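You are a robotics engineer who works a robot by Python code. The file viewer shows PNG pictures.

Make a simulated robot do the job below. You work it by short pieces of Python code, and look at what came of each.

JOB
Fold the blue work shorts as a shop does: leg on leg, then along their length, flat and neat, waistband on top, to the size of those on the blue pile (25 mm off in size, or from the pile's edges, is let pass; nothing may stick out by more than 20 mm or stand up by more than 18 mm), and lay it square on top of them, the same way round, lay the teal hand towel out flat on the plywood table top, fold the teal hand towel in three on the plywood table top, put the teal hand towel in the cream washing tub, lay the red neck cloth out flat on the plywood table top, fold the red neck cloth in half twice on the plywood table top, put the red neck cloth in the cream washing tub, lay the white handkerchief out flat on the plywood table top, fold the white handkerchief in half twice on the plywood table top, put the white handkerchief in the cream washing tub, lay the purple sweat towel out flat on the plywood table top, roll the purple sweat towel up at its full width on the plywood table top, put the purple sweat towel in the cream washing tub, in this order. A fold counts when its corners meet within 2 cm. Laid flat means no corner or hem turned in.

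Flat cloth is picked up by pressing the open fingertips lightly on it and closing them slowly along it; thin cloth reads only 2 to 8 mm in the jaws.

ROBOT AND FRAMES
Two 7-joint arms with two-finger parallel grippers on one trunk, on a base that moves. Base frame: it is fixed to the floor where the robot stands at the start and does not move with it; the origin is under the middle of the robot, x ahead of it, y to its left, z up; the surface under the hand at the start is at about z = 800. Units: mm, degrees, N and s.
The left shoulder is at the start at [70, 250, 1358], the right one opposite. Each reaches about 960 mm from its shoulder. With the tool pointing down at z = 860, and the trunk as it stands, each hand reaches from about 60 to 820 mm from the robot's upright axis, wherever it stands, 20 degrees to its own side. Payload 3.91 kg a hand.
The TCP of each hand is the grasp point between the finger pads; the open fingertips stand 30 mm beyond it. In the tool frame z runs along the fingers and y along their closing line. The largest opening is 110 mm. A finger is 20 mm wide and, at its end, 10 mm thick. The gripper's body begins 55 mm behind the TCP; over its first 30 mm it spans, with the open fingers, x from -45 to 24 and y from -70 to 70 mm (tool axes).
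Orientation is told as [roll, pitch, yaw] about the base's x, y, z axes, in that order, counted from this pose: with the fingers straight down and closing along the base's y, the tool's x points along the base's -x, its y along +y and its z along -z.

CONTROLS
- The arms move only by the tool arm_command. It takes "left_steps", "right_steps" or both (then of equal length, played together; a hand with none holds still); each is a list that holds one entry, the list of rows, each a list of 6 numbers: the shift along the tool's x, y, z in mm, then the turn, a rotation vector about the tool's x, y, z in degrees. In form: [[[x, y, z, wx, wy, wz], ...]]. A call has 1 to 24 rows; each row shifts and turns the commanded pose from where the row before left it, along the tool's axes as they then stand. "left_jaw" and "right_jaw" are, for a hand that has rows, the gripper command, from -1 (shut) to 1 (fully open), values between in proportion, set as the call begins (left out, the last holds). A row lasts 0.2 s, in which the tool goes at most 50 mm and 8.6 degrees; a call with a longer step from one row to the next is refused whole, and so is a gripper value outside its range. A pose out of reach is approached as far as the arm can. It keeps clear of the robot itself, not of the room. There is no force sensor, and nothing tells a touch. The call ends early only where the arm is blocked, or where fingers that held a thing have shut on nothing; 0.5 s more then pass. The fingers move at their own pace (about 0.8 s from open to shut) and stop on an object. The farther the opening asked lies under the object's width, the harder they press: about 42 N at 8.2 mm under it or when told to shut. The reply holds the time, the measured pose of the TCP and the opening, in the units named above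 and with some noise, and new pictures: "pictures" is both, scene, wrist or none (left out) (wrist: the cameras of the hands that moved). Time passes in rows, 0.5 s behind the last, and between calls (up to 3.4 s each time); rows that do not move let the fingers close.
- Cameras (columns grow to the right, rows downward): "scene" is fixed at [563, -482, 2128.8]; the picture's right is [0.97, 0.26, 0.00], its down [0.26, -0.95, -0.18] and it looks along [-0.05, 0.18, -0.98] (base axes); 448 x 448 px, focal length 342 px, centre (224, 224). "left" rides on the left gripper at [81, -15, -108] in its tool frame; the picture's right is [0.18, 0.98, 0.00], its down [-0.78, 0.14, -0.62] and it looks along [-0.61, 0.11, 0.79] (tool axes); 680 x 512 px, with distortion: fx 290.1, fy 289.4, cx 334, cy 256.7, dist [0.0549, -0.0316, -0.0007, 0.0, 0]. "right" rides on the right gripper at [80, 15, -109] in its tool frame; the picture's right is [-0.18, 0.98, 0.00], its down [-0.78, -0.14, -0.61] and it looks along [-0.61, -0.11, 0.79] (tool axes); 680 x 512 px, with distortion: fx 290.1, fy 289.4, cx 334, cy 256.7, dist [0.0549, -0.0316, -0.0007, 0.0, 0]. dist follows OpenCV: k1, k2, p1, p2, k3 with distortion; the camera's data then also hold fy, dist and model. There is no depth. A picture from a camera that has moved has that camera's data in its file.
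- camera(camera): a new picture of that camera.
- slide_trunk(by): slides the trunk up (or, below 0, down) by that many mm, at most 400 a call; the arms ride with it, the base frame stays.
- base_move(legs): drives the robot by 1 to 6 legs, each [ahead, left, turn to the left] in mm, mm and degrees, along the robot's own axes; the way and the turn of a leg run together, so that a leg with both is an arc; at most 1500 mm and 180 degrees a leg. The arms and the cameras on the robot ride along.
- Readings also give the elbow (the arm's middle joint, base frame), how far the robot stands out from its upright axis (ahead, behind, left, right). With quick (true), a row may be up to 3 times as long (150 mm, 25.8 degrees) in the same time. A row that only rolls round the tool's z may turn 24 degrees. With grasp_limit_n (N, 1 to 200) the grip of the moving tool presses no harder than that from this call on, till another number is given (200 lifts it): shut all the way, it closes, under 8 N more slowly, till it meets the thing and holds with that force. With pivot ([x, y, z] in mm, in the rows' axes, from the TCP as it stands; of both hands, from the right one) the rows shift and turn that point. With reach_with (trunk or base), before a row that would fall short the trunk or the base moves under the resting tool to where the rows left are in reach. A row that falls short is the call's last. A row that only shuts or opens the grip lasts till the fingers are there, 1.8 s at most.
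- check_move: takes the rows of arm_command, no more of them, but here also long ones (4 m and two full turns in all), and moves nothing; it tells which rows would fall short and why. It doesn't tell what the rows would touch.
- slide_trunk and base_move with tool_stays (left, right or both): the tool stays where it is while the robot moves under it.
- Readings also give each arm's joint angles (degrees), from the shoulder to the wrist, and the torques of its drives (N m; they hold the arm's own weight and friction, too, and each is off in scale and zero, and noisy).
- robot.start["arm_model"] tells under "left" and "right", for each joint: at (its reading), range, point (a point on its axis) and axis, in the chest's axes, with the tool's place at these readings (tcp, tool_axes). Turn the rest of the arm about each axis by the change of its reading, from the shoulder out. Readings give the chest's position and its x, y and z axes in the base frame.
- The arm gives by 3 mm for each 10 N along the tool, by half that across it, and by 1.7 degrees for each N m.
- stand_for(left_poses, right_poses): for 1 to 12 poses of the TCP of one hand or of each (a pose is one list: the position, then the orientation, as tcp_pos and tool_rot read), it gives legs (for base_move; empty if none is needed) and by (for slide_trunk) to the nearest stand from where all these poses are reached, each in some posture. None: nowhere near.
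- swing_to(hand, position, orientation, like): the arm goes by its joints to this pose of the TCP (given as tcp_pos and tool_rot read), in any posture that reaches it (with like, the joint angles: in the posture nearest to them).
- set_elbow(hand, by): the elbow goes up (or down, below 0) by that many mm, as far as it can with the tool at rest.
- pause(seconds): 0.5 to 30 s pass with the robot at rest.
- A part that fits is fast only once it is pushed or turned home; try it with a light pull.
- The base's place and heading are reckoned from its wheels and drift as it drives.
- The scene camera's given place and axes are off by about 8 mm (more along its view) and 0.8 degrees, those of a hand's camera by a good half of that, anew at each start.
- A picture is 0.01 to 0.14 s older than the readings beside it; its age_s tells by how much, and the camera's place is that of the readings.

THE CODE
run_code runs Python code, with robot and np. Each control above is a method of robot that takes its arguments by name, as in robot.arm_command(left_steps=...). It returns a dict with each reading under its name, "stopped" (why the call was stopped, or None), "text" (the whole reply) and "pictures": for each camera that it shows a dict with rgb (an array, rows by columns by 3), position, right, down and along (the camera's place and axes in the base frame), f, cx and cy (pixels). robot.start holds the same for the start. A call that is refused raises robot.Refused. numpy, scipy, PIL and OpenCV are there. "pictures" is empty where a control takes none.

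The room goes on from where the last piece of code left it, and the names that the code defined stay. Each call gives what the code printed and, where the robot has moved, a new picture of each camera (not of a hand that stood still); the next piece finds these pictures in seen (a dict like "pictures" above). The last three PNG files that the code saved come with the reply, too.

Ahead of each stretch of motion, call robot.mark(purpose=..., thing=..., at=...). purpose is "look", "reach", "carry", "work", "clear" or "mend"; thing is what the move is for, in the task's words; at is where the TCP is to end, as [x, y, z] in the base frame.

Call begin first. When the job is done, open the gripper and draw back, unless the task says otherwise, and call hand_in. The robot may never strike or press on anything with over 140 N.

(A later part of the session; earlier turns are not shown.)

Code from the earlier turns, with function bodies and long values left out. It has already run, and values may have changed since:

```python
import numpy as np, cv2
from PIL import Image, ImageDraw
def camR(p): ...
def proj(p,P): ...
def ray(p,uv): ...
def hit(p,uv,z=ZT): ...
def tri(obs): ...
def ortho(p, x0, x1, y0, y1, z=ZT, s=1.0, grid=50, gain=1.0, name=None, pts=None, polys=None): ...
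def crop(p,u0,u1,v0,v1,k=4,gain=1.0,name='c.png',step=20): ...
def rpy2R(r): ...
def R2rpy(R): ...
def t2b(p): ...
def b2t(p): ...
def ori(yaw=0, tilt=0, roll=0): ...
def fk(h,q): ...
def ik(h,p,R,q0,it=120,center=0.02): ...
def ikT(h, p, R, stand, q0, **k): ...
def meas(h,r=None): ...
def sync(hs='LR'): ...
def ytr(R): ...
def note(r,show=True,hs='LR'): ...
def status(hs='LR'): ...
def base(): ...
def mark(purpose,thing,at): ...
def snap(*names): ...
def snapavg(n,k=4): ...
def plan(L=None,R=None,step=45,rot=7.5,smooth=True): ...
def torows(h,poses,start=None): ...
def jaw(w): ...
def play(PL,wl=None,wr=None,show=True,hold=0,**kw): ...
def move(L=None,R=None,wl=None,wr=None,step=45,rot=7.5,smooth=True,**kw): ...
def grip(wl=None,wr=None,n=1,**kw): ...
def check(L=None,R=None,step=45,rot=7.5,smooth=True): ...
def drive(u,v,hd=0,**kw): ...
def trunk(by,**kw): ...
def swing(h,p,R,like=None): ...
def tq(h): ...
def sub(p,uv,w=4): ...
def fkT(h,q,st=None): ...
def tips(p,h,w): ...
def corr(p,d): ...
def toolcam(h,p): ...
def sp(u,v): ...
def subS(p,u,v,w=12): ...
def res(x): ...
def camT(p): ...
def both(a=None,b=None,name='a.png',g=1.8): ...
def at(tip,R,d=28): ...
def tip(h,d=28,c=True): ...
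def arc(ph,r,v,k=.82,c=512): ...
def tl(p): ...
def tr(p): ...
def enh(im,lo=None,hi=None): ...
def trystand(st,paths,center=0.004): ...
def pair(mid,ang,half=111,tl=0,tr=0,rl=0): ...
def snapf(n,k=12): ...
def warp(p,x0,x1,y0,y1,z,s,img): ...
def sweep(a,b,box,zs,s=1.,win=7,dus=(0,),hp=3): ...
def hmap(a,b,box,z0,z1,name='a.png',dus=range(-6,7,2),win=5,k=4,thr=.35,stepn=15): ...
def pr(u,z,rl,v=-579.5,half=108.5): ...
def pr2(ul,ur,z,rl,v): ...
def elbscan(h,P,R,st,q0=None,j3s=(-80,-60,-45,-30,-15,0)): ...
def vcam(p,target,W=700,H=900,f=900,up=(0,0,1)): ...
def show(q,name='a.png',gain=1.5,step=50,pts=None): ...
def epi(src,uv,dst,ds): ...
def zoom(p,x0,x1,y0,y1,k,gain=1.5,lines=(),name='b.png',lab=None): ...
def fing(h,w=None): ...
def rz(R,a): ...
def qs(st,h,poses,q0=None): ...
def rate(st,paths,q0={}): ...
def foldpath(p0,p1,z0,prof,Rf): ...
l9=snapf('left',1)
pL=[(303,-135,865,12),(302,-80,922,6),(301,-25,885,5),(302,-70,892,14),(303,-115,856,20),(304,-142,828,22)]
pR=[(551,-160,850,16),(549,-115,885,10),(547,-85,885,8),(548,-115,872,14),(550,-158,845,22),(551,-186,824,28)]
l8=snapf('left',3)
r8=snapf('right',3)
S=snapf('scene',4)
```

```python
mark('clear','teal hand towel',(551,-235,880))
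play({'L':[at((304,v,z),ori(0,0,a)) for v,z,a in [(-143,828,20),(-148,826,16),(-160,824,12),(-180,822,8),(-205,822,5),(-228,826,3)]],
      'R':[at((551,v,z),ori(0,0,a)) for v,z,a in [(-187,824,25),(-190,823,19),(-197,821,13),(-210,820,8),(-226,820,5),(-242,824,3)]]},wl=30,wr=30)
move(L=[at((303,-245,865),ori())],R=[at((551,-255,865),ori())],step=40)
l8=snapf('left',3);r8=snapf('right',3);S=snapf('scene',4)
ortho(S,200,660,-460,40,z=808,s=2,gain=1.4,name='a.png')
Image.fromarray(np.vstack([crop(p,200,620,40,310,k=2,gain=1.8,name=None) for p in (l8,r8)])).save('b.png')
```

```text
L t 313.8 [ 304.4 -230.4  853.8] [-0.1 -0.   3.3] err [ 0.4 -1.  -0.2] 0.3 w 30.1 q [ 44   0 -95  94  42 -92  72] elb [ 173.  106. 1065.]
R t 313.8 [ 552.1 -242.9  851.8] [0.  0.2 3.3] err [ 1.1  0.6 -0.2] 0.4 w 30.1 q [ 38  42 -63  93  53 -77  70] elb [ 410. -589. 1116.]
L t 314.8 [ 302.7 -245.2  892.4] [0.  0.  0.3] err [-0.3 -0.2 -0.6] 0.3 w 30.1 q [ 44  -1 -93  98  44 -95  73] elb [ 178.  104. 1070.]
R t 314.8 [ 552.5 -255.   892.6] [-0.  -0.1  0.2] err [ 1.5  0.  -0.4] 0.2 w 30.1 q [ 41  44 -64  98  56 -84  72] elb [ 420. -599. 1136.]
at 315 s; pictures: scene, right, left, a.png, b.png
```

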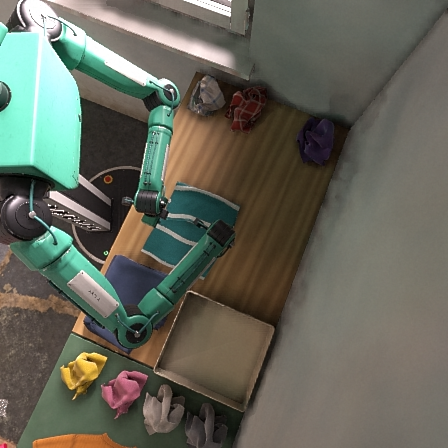

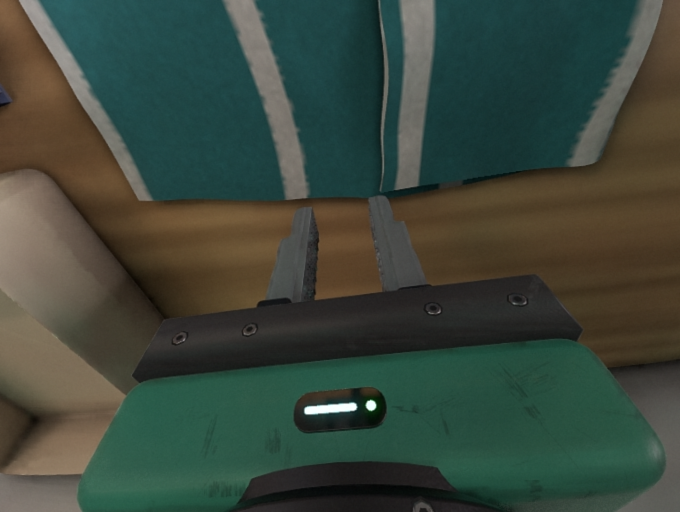

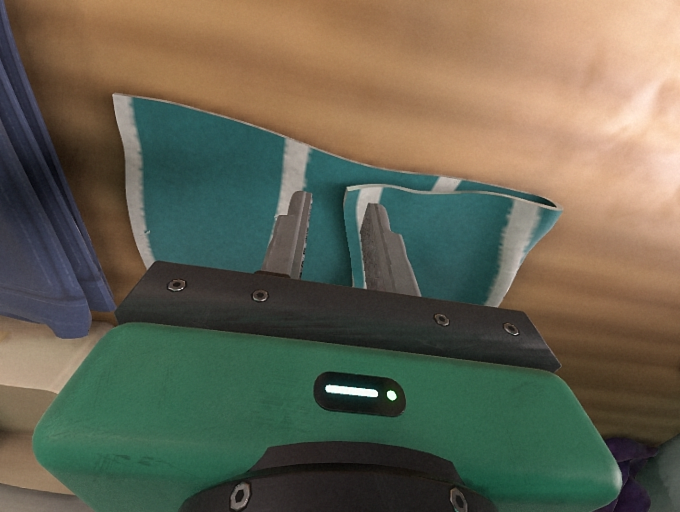

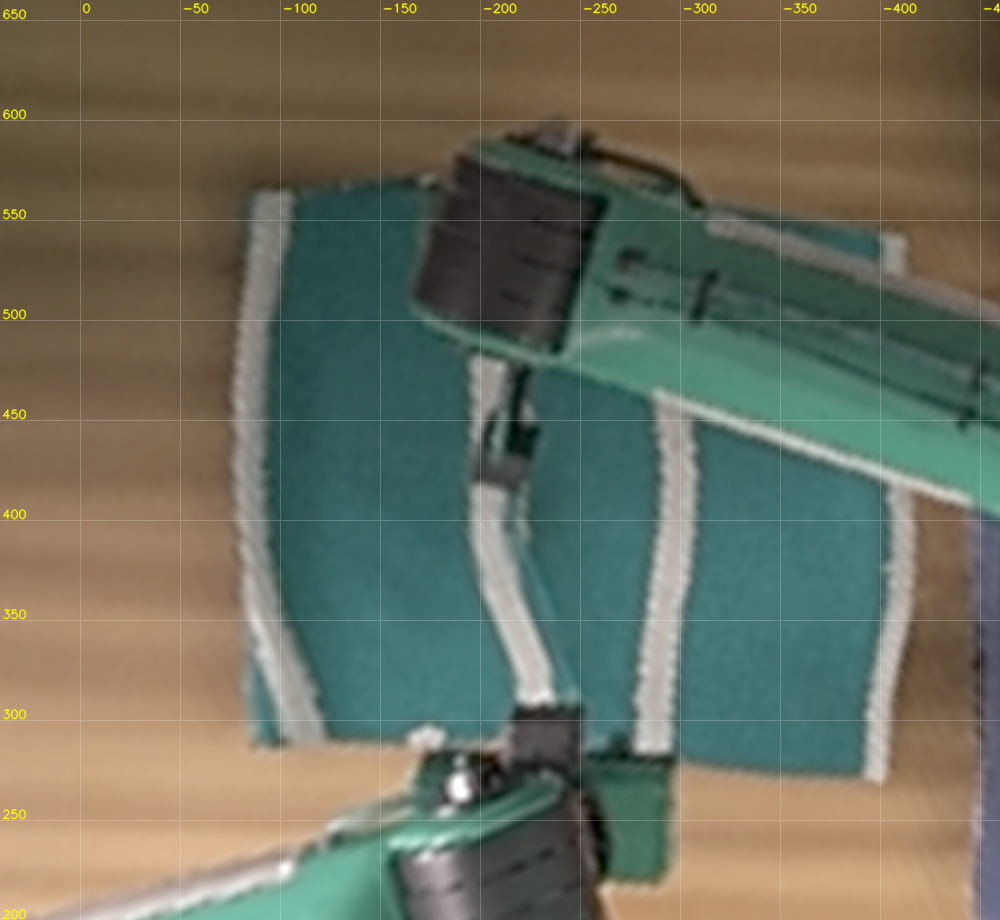

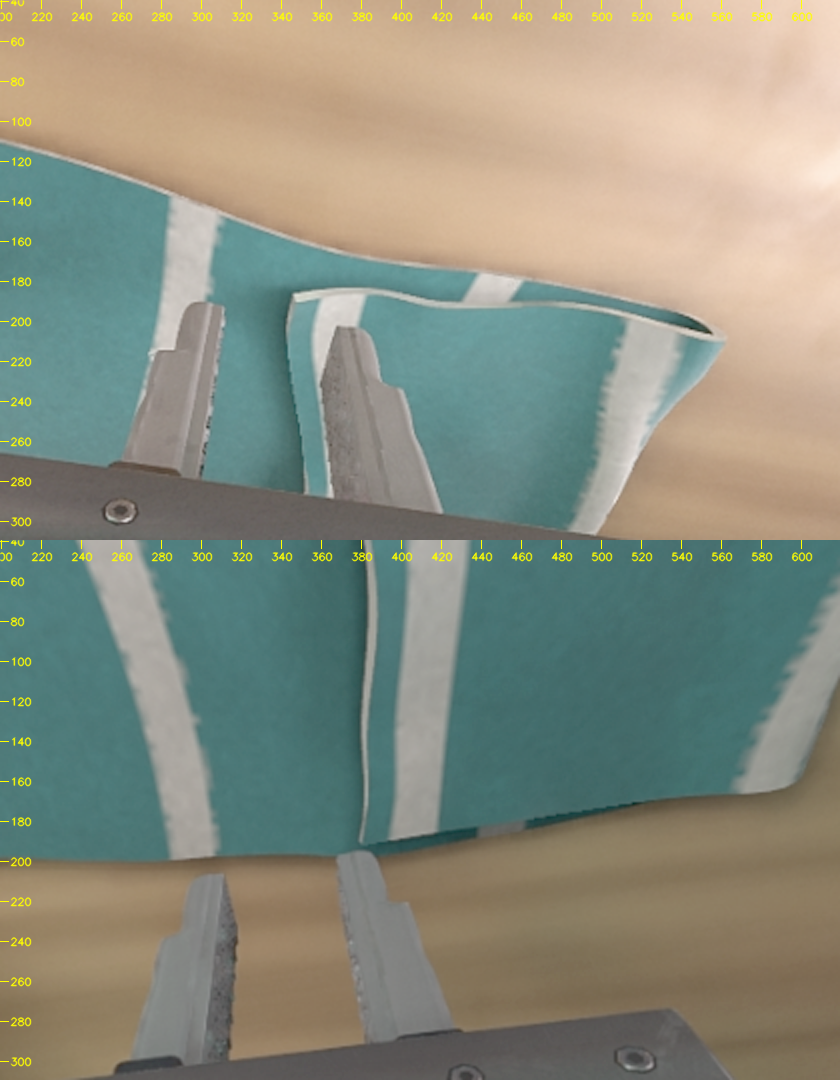

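```python
a=ortho(l8,250,400,-440,-40,z=810,s=2.8,gain=1.6,grid=20);b_=ortho(r8,440,590,-440,-40,z=808,s=2.8,gain=1.6,grid=20)
Image.fromarray(np.vstack([b_,a])).save('a.png')
print(tri([(l8,(346,186)),(l8,(346,186))]) if False else '')
for z in (810,820): print(z,hit(l8,(346,186),z).round(),hit(r8,(380,191),z).round())
```

```text
810 [ 309. -237.  810.] [ 566. -228.  810.]
820 [ 304. -238.  820.] [ 561. -229.  820.]
at 315 s; pictures: a.png
```

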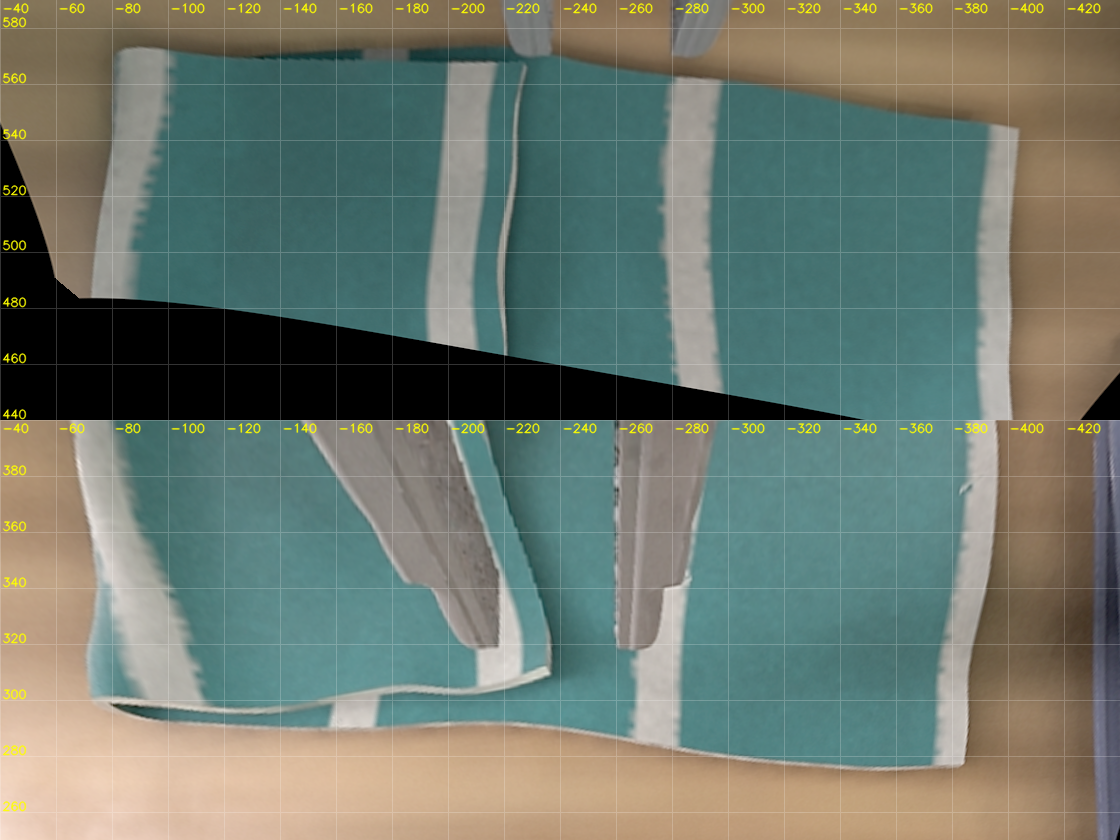

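```python
mark('mend','teal hand towel',(308,-160,840))
move(L=[at((314,-190,835),ori()),at((315,-182,820),ori()),at((315,-182,811.5),ori())],step=[35,20,8])
l8=snapf('left',3);crop(l8,180,560,120,310,k=3,gain=1.6,name='b.png');print(tq('L'))
```

```text
L t 316.0 [ 315.  -182.   839.4] [-0.1 -0.   0.3] err [-0.  -0.  -0.1] 0.3 w 30.1 q [ 44   7 -94  95  43 -87  67] elb [ 155.  150. 1068.]
[13.4 -3.7  6.6  5.4 -0.1 -0.3  0.2]
at 316 s; pictures: scene, left, b.png
```

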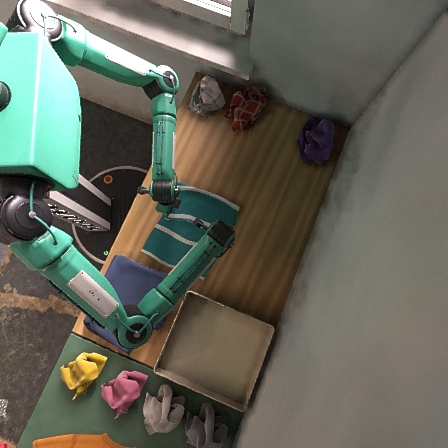

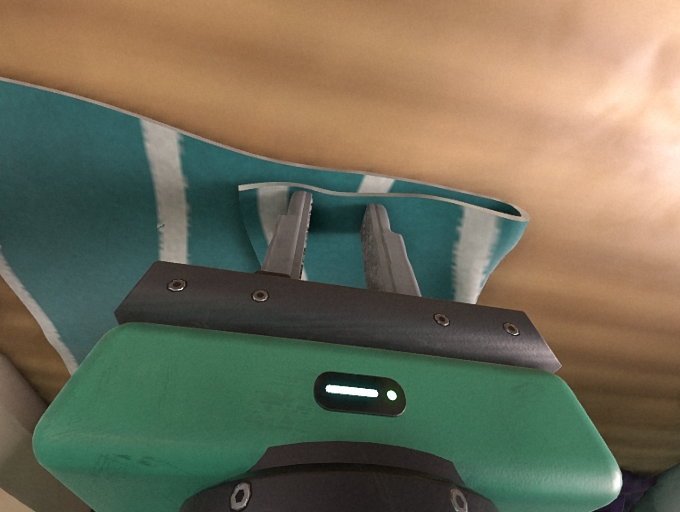

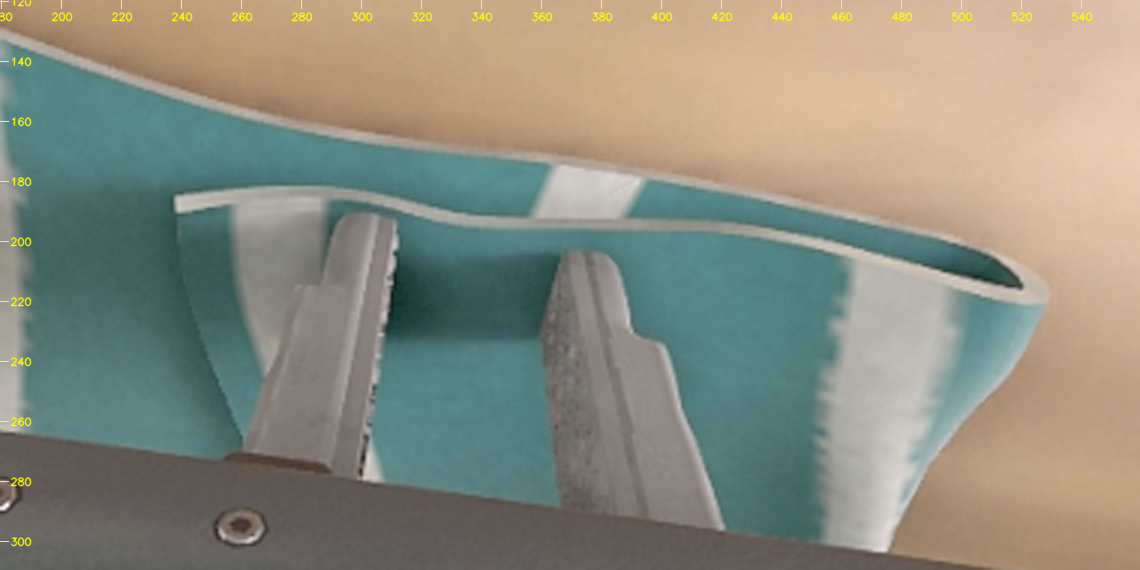

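```python
play({'L':[at(p,ori()) for p in [(315,-182,809.8),(313,-177,809.8),(310,-170,809.8),(307,-163,809.8),(305,-159,809.8)]]})
l9=snapf('left',3)
Image.fromarray(np.vstack([ortho(p,260,360,-400,-40,z=810,s=3.2,gain=1.6,grid=20) for p in (l8,l9)])).save('a.png')
```

```text
L t 317.4 [ 304.8 -160.2  838.7] [-0.1  0.1  0.2] err [-0.2 -1.2  0.9] 0.2 w 30.1 q [ 44  10 -94  98  43 -86  66] elb [ 142.  172. 1069.]
at 317 s; pictures: scene, left, a.png
```

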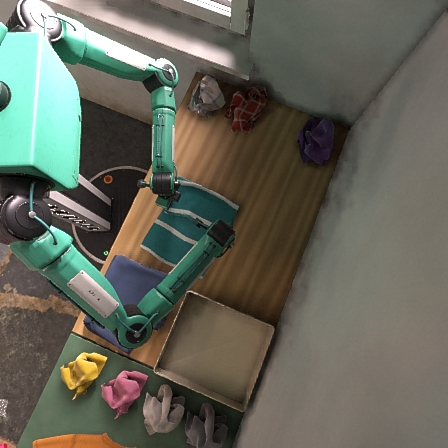

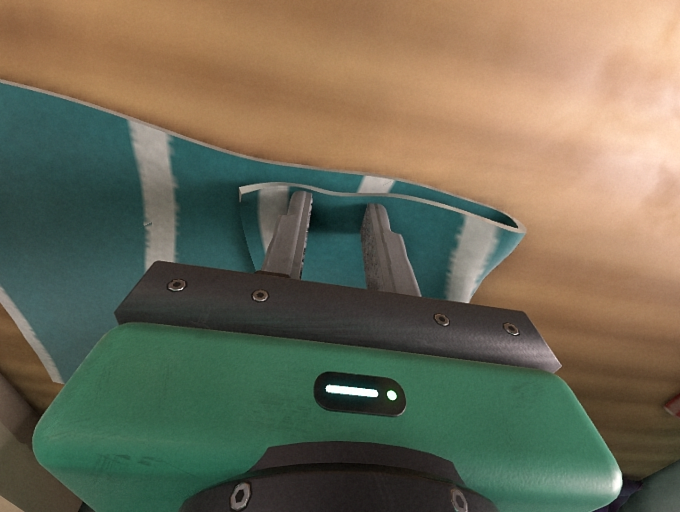

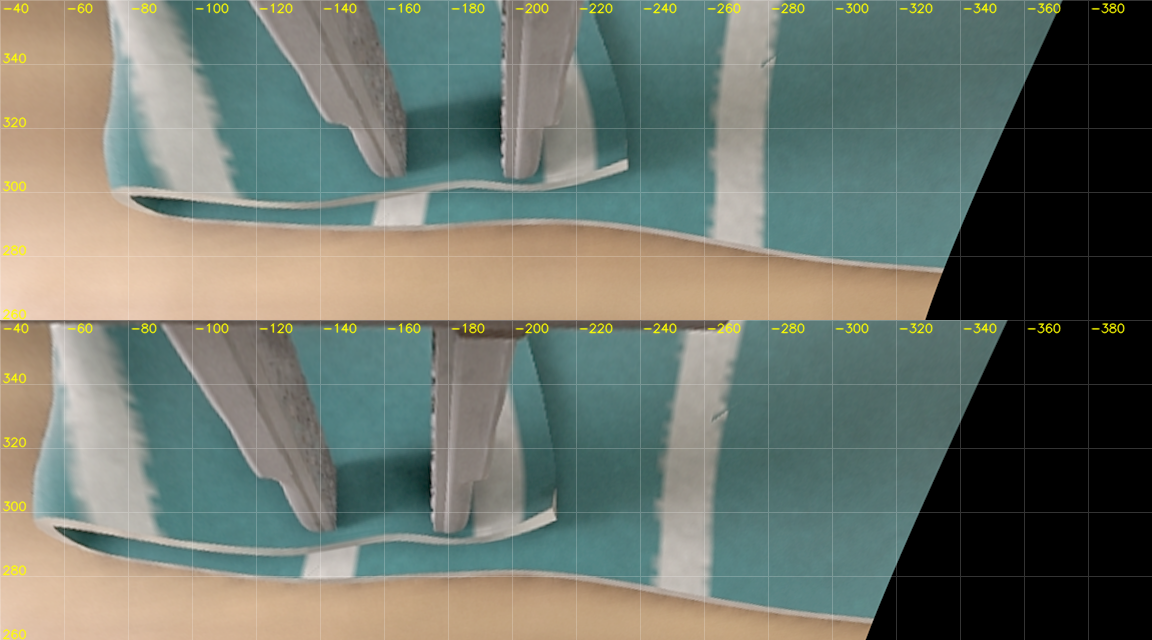

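```python
wr=[at((440,-350,875),ori()),at((290,-352,860),ori()),at((283,-352,840),ori())]
trystand(base(),{'R':wr})
mark('reach','teal hand towel',wr[-1][0])
move(R=wr,wr=36)
r8=snapf('right',3)
ortho(r8,240,360,-440,-180,z=805,s=4,gain=1.6,grid=10,name='a.png',pts=[(283,-352)])
```

```text
stand [ -46.8 -246.6   24.9 1356.2]
   R [ 440. -350.  903.] [ 31  61 -66 119  53 -78  81] 0.0 0.0 elb [ 370. -703. 1181.]
   R [ 290. -352.  888.] [ 19  59 -73 134  34 -81  99] 0.0 0.0 elb [ 334. -713. 1150.]
   R [ 283. -352.  868.] [ 17  58 -74 132  32 -80  99] 0.0 0.0 elb [ 327. -711. 1140.]
R t 319.4 [ 283.6 -352.   868. ] [0.2 0.1 0.3] err [ 0.6  0.  -0. ] 0.4 w 36.2 q [ 16  58 -73 132  31 -80  99] elb [ 326. -712. 1138.]
at 319 s; pictures: scene, right, a.png
```

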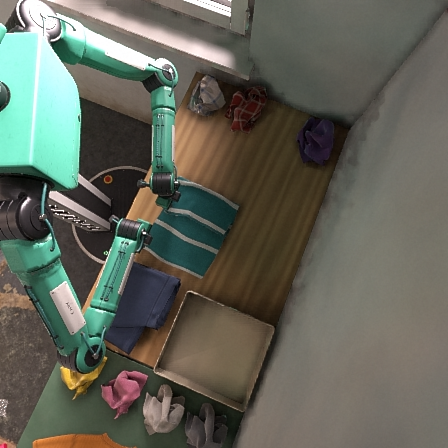

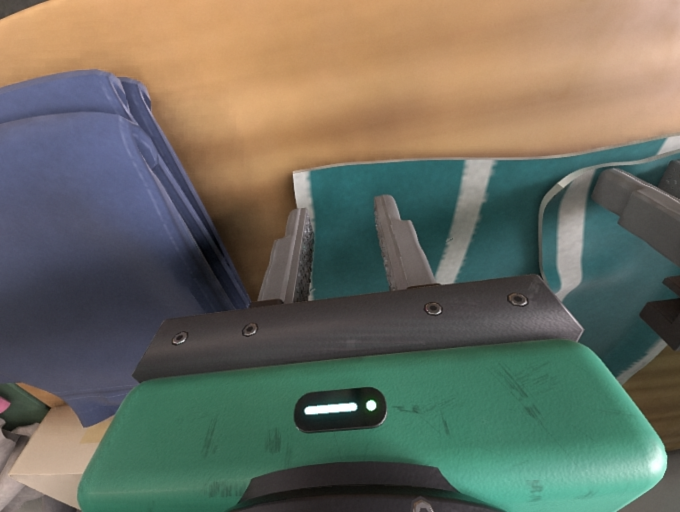

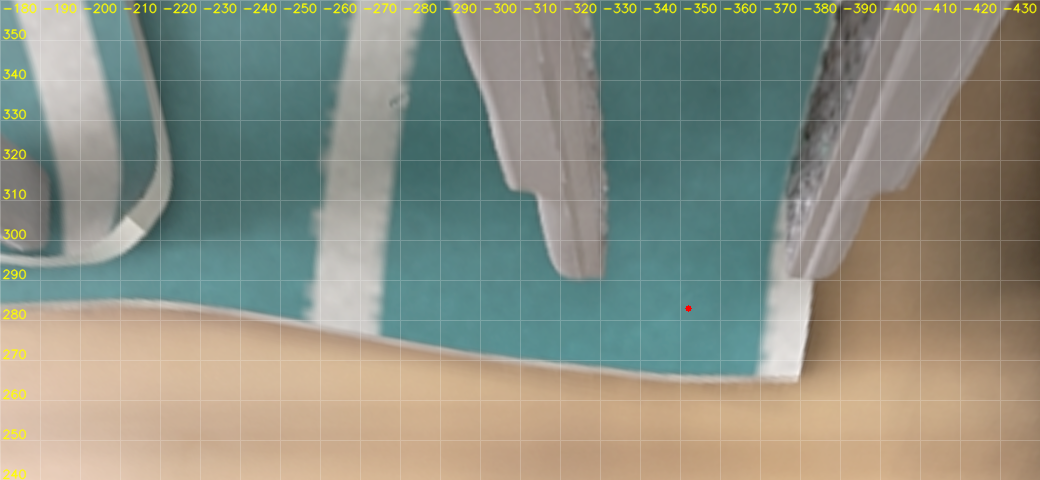

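```python
move(R=[at((279,-357,815),ori()),at((279,-357,802),ori())],step=[30,14])
grip(wr=0,n=2,grasp_limit_n=40)
play({'R':[at(p,ori()) for p in [(281,-358,809),(284,-361,811),(287,-364,811)]]})
l9=snapf('left',3);r8=snapf('right',3);status('L')
Image.fromarray(np.vstack([ortho(p,240,360,-420,-40,z=808,s=3.2,gain=1.6,grid=20) for p in (l9,r8)])).save('a.png')
```

```text
R t 320.2 [ 280.  -356.6  833.2] [0.1 0.1 0.2] err [1.  0.4 3.2] 0.2 w 36.2 q [ 14  57 -74 128  28 -76  98] elb [ 316. -711. 1129.]
R t 321.5 [ 279.7 -355.4  833.4] [-0.  -0.1  0.1] err [0.7 1.6 3.4] 0.1 w 7.7 q [ 14  56 -74 128  28 -76  98] elb [ 317. -710. 1128.]
R t 322.4 [ 288.  -362.6  839.6] [ 0.1 -0.3  0.3] err [1.  1.4 0.6] 0.4 w 7.4 q [ 14  58 -73 128  30 -76  97] elb [ 319. -717. 1138.]
L t 322.4 [ 304.3 -160.4  838.8] [-0.1  0.1  0.2] err [-0.7 -1.4  1. ] 0.2 w 30.1 q [ 44  10 -94  98  43 -86  66] elb [ 142.  172. 1068.]
at 322 s; pictures: scene, right, a.png
```

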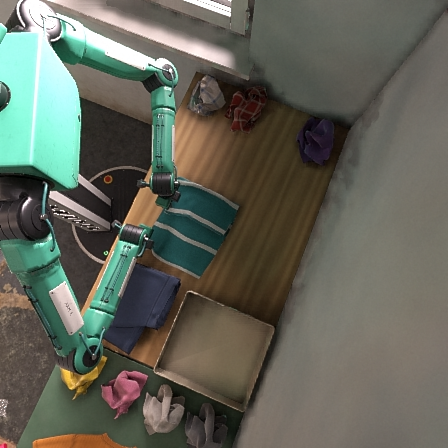

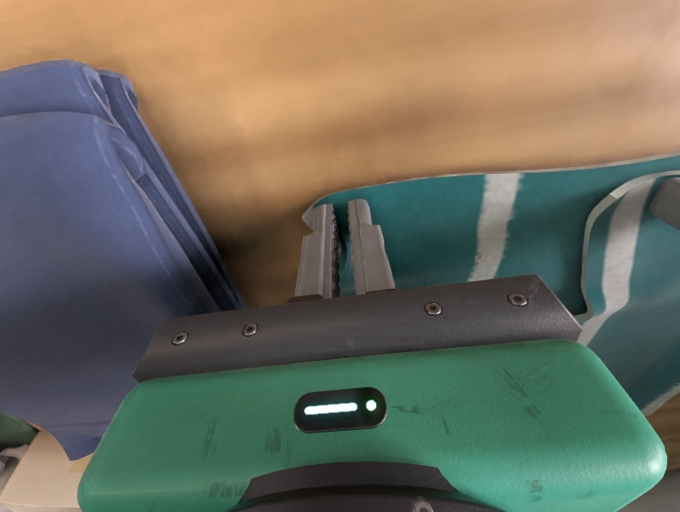

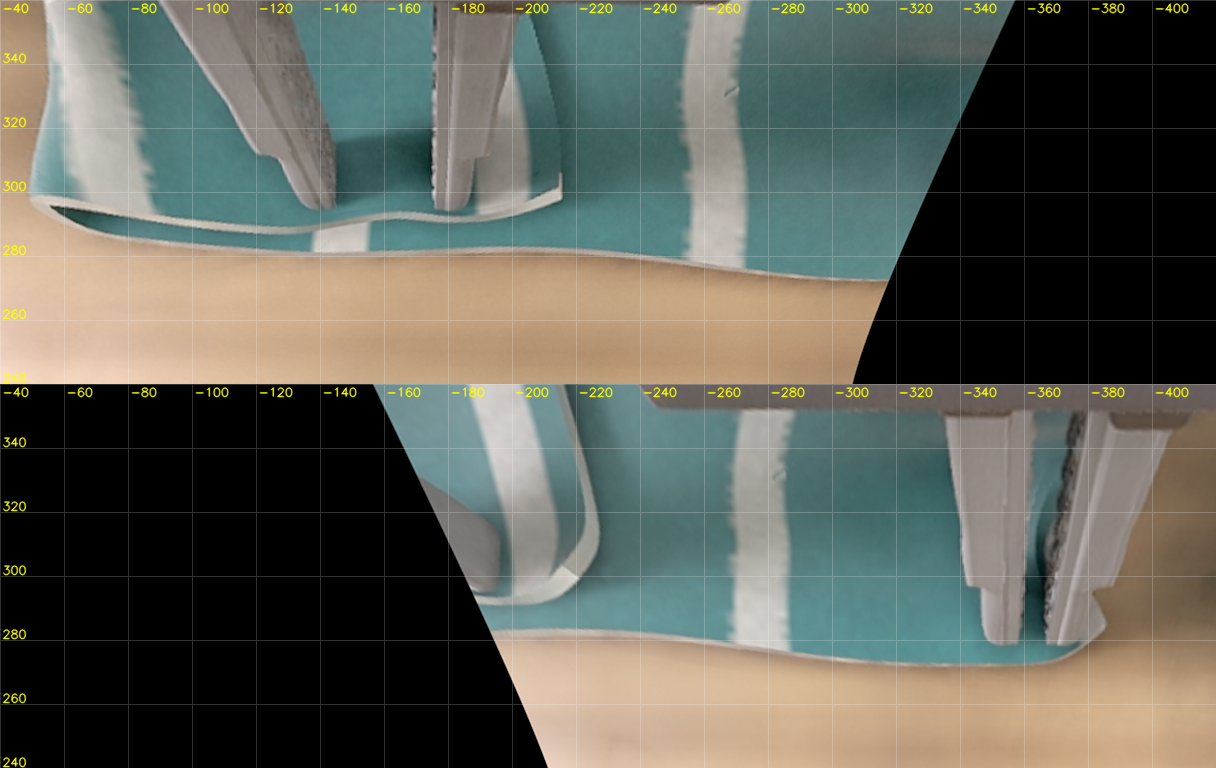

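```python
play({'L':[at(p,ori()) for p in [(305,-159,810.7),(304,-158,810.7),(303,-157,810.7),(302,-156,810.7)]],'R':[at(p,ori()) for p in [(287,-364,811),(288,-368,811),(290,-373,811),(291,-377,811)]]})
l9=snapf('left',3);r8=snapf('right',3)
Image.fromarray(np.vstack([ortho(p,240,360,-420,-40,z=808,s=3.2,gain=1.6,grid=20) for p in (l9,r8)])).save('a.png')
```

```text
L t 323.5 [ 301.9 -155.9  839.3] [0.  0.  0.3] err [-0.1  0.1  0.6] 0.3 w 30.1 q [ 44  11 -94  99  43 -86  66] elb [ 139.  176. 1069.]
R t 323.5 [ 292.  -375.5  838.3] [ 0.1 -0.3  0.3] err [ 1.   1.5 -0.7] 0.4 w 7.4 q [ 14  60 -73 128  30 -74  96] elb [ 317. -726. 1149.]
at 324 s; pictures: scene, right, left, a.png
```

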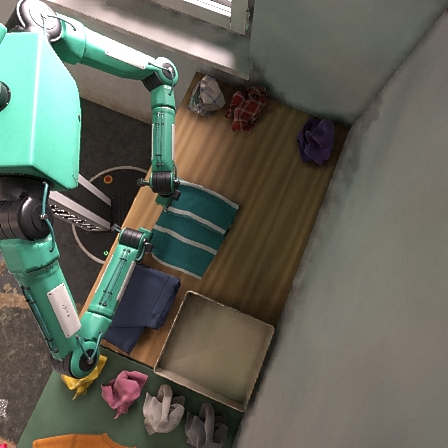

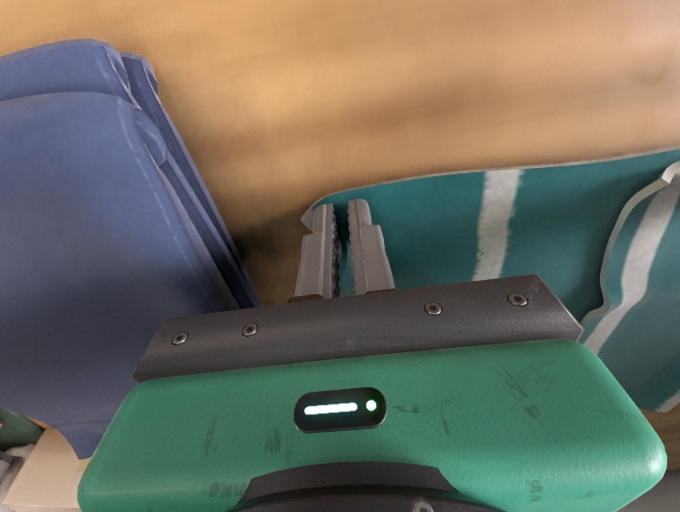

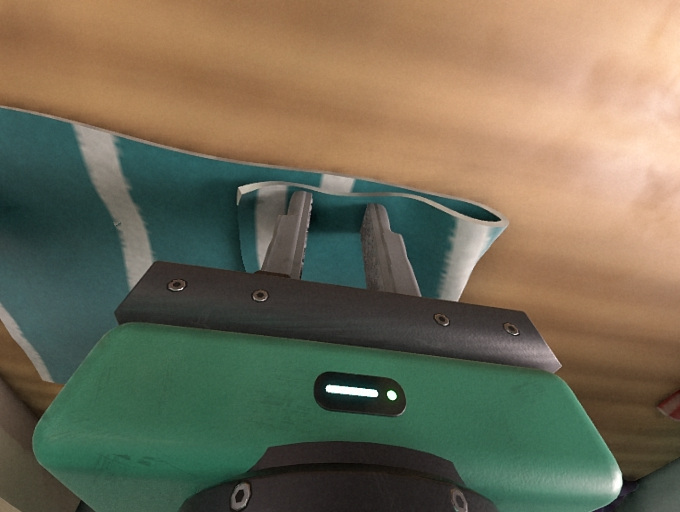

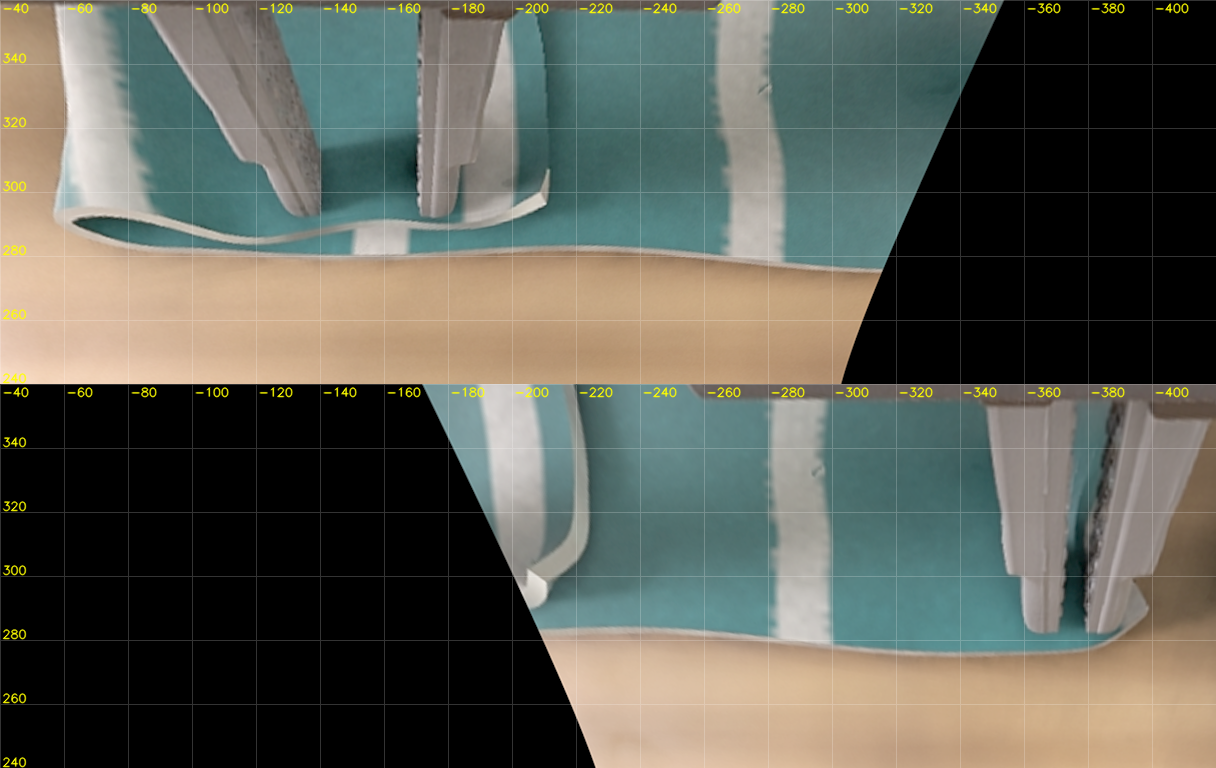

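```python
mark('reach','teal hand towel',(508,-399,900))
move(L=[at((304,-156,845),ori()),at((400,-150,872),ori(12,0,0)),at((525,-140,868),ori(25,0,0))],R=[at((291,-374,813),ori()),at((291,-372,815),ori()),None],wl=36,step=[30,45,45])
b=base();drive(b[0],b[1],0,tool_stays='right')
l9=snapf('left',3);r8=snapf('right',3);S=snapf('scene',4)
Image.fromarray(np.vstack([ortho(l9,440,590,-440,-40,z=808,s=3,gain=1.6,grid=20),ortho(r8,240,360,-440,-40,z=808,s=3,gain=1.6,grid=20)])).save('a.png')
ortho(S,200,660,-460,40,z=808,s=2,gain=1.4,name='b.png')
```

```text
L t 326.0 [ 525.8 -140.3  896. ] [25.1  0.1 -0.1] err [ 0.8 -0.3 -0. ] 0.2 w 36.2 q [ 54  -6 -78  62  51 -86  66] elb [ 233.   89. 1126.]
R t 326.0 [ 292.2 -371.8  842.9] [-0.  -0.2  0. ] err [ 1.2  0.2 -0.1] 0.2 w 7.0 q [ 14  60 -73 129  30 -75  96] elb [ 319. -724. 1147.]
L t 330.1 [ 516.5 -393.   895.9] [-0.1  0.2 -0.1] err [0. 0. 0.] 0.0 w 36.2 q [ 54  -6 -78  62  51 -86  66] elb [ 349.  -61. 1127.]
R t 330.1 [ 291.6 -373.8  843.3] [-0.4 -0.1  0.2] err [0. 0. 0.] 0.0 w 7.4 q [ 29  38 -78 117  36 -86  76] elb [ 185. -727. 1073.]
base [ -50.1 -244.1   -0.5 1356.9]
at 330 s; pictures: scene, right, left, a.png, b.png
```

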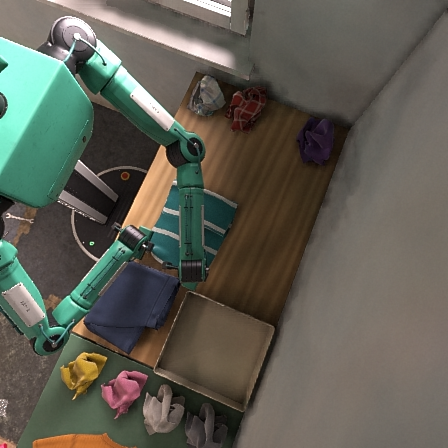

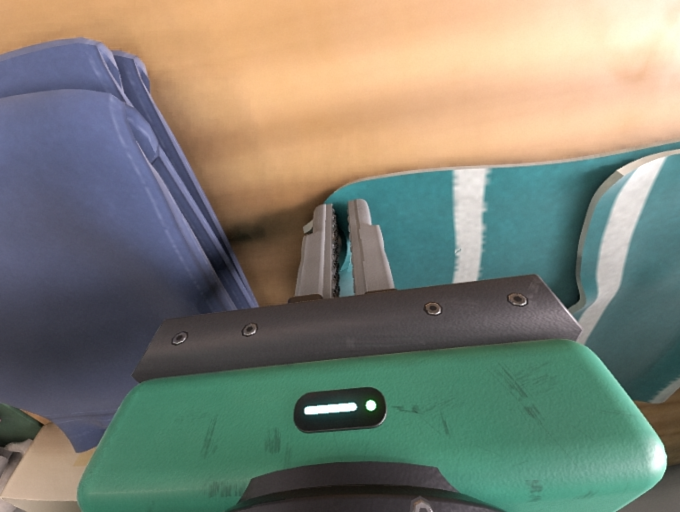

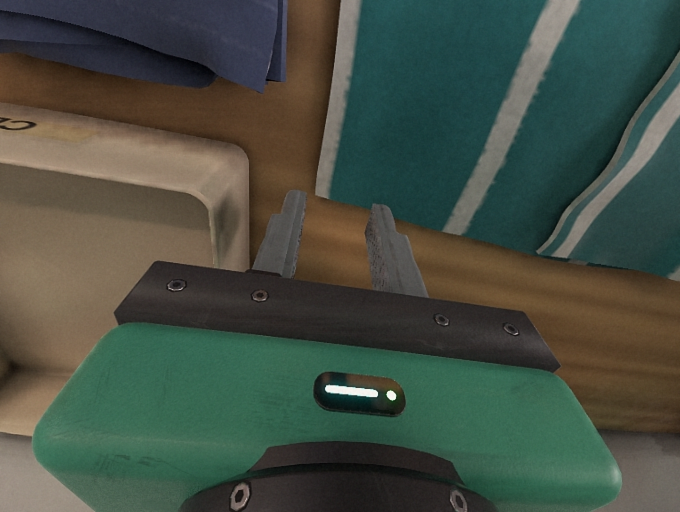

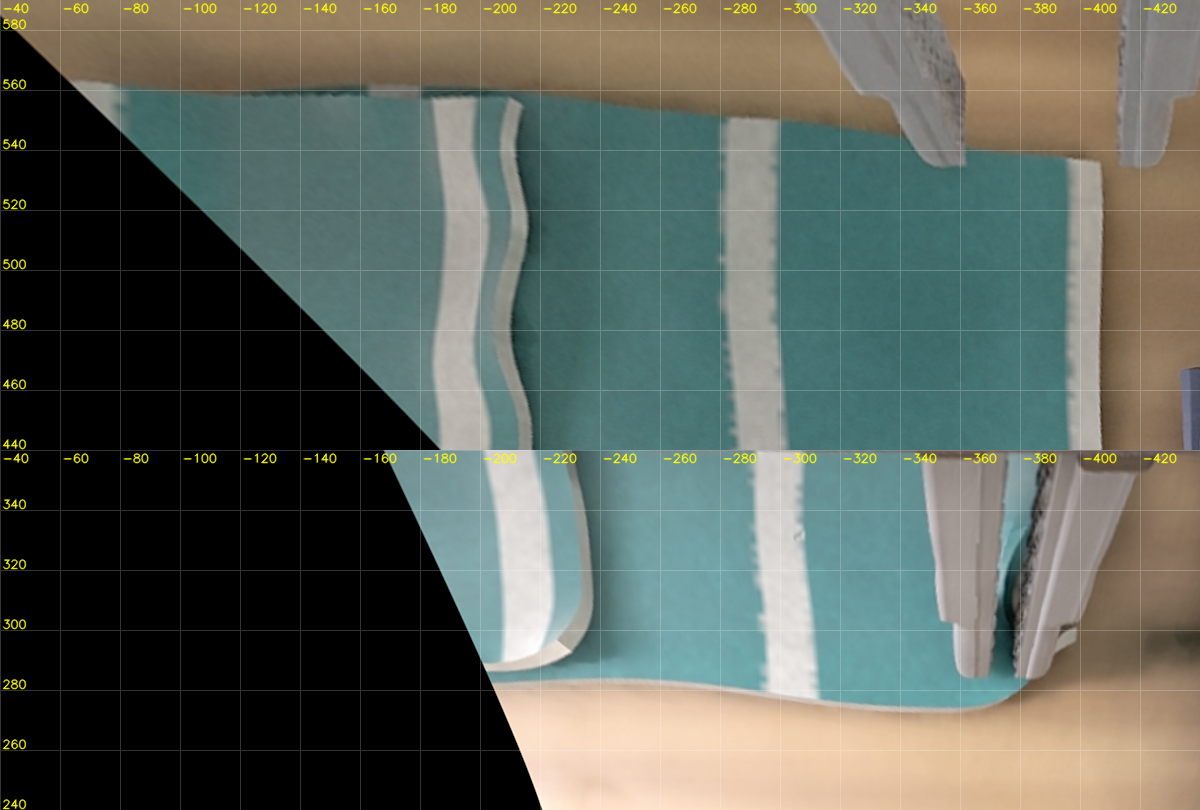

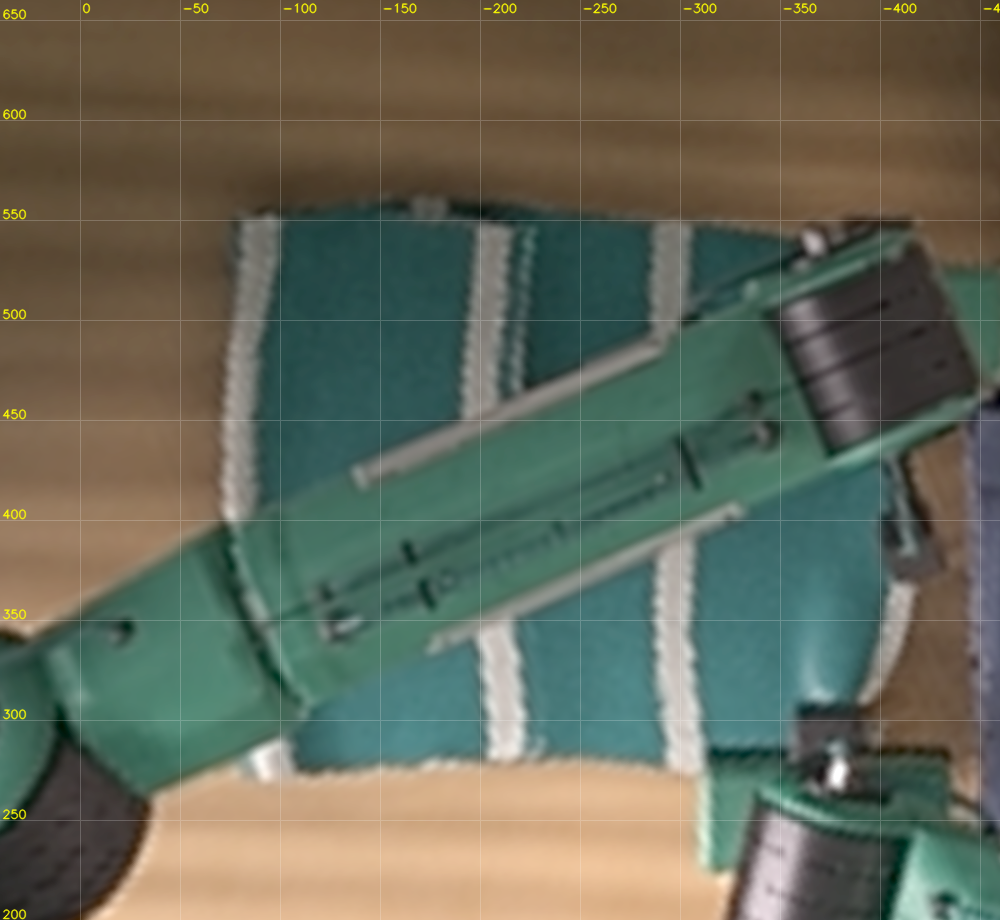

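```python
move(L=[at((522,-380,825),ori()),at((522,-380,803.5),ori())],wl=40,step=[35,14])
play({'L':[at((522,-380+d,803.5),ori()) for d in (4,9)]},wl=0,hold=2,grasp_limit_n=40)
l9=snapf('left',3);r8=snapf('right',3);S=snapf('scene',4)
Image.fromarray(np.vstack([ortho(l9,440,590,-440,-40,z=808,s=3,gain=1.6,grid=20),ortho(r8,240,360,-440,-40,z=808,s=3,gain=1.6,grid=20)])).save('a.png')
ortho(S,200,660,-460,40,z=808,s=2,gain=1.4,name='b.png')
```

```text
L t 331.2 [ 521.6 -379.9  835.5] [-0.1  0.1  0. ] err [-0.4  0.1  4. ] 0.1 w 40.3 q [ 50  -7 -79  54  49 -79  61] elb [ 334.  -69. 1109.]
L t 332.2 [ 521.6 -372.3  835.7] [-0.   0.  -0.1] err [-0.4 -1.3  4.2] 0.1 w 2.9 q [ 50  -6 -78  55  49 -79  62] elb [ 333.  -60. 1107.]
at 332 s; pictures: scene, left, a.png, b.png
```

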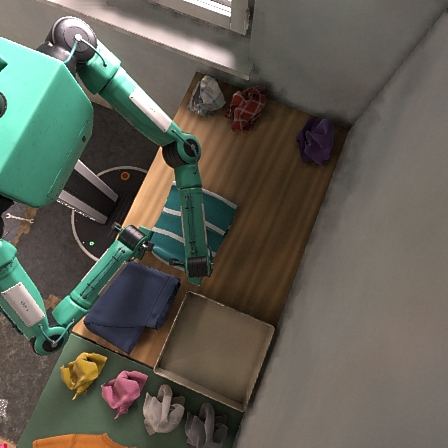

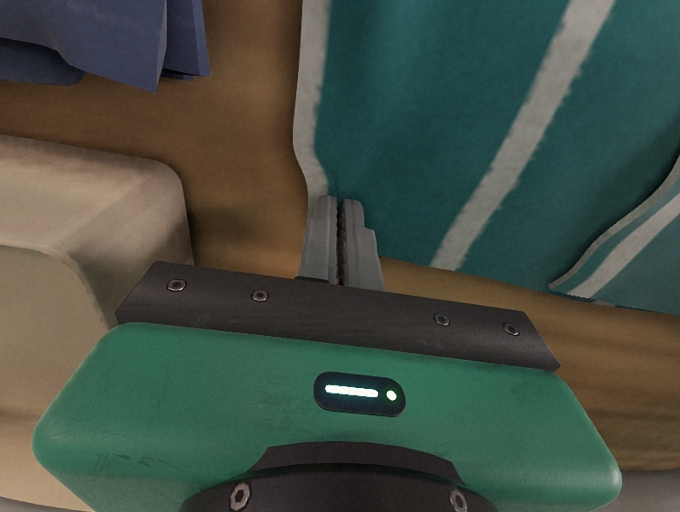

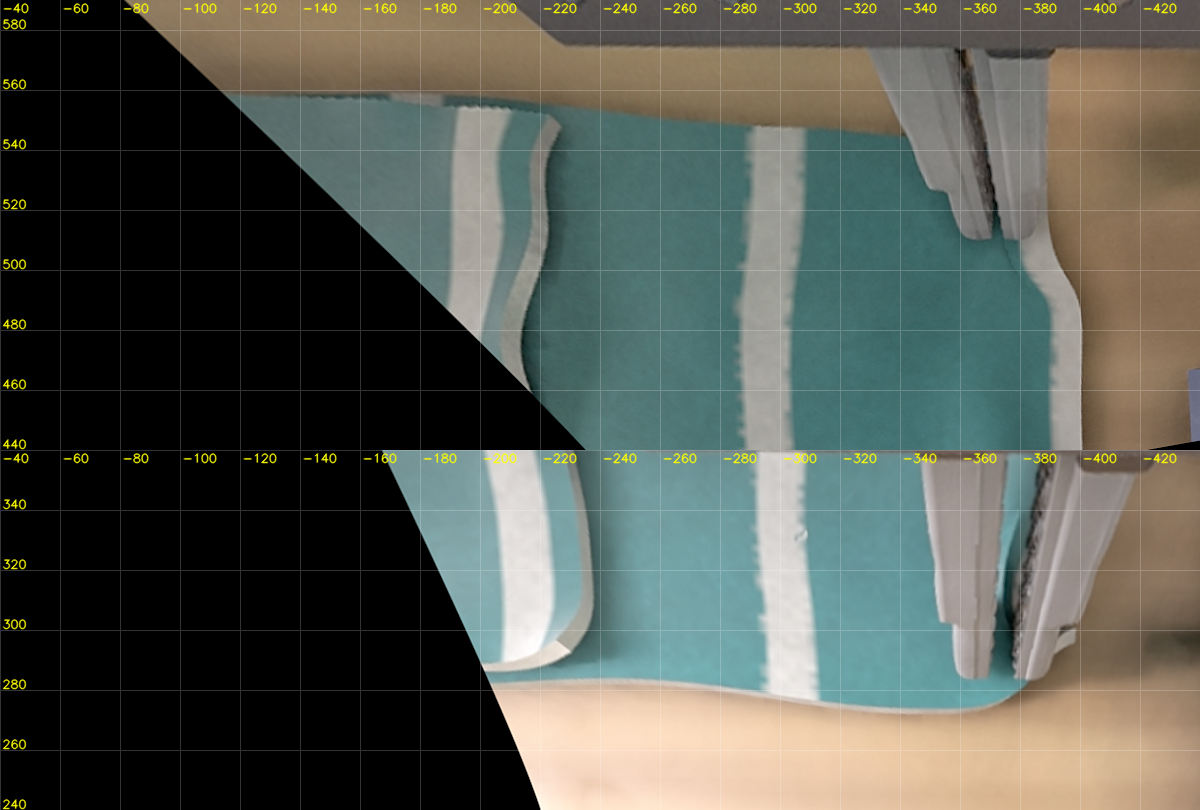

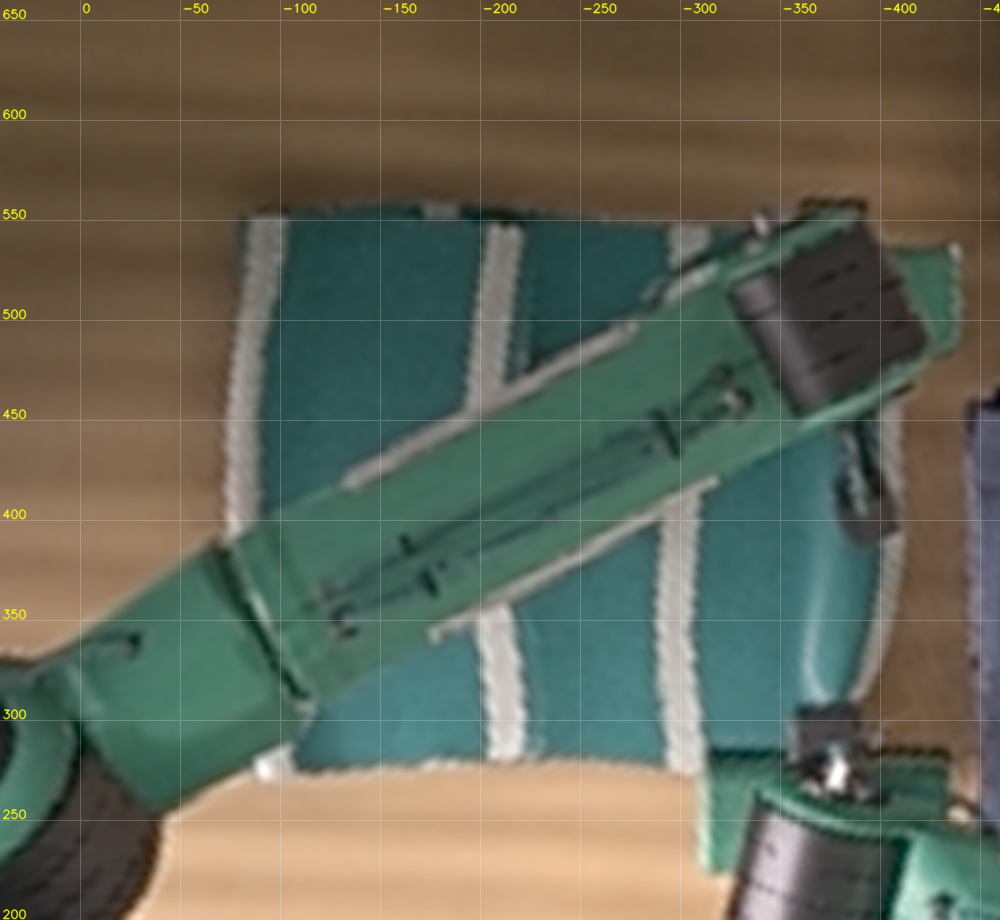

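```python
prof=[(0.07,35,-4),(0.27,78,-12),(0.5,90,-20),(0.73,62,-24),(0.9,38,-25),(1,30,-25)]
wl=foldpath((522,-371),(537,-135),804,prof,lambda a:ori(0,0,a))
wr=foldpath((291,-374),(295,-140),802,prof,lambda a:ori(0,0,a))
mark('work','teal hand towel',wl[-1][0])
check(L=wl,R=wr)
move(L=wl,R=wr,step=[25,38,42,42,35,22])
l9=snapf('left',3);r8=snapf('right',3);S=snapf('scene',4)
Image.fromarray(np.vstack([ortho(l9,440,590,-300,0,z=820,s=3,gain=1.6,grid=20),ortho(r8,240,360,-300,0,z=818,s=3,gain=1.6,grid=20)])).save('a.png')
ortho(S,200,660,-360,40,z=815,s=2,gain=1.4,name='b.png')
```

```text
7 rows: every row is in reach
STOPPED: stopped in row 4 (left hand): the held thing left the tool; the commanded pose is now the measured one
t: 333.4
left_tcp_pos: [480.6, -375.9, 904.2]
left_tool_rot: [-10.9, 0.2, -7.5]
left_width: 0.0
left_joint angles: [50.3, 9.4, -72.5, 77.6, 55.1, -79.9, 62.0]
left_joint torques: [20.72, -2.3, 8.19, 5.03, 0.14, -0.03, 0.08]
left_elbow: [341.1, 4.0, 1108.0]
right_tcp_pos: [248.2, -348.6, 901.0]
right_tool_rot: [-11.0, 0.1, -7.6]
right_width: 7.4
right_joint angles: [35.9, 24.0, -81.1, 117.1, 38.4, -108.5, 85.0]
right_joint torques: [19.01, -0.16, 5.12, 5.21, -0.15, -0.22, -0.18]
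right_elbow: [158.1, -668.2, 1057.4]
left joints allow a turn about the tool's z of: [240.0, -130.0]
right joints all
L t 333.4 [ 525.6 -310.   904.2] [  0.   -0.2 -10.9] err [ -11.4 -186.8   44.8] 14.1 w 0.0 q [ 50   9 -72  78  55 -80  62] elb [ 338.   48. 1108.]
R t 333.4 [ 291.6 -313.2  901. ] [ -0.1  -0.1 -11. ] err [  -3.4 -185.1   43.6] 14.0 w 7.4 q [  36   24  -81  117   38 -108   85] elb [ 244. -642. 1057.]
Traceback (most recent call last):
  File "code138", line 6, in <module>
    move(L=wl,R=wr,step=[25,38,42,42,35,22])
    ~~~~^^^^^^^^^^^^^^^^^^^^^^^^^^^^^^^^^^^^
RuntimeError: move fell short
at 333 s; pictures: scene, right, left
```

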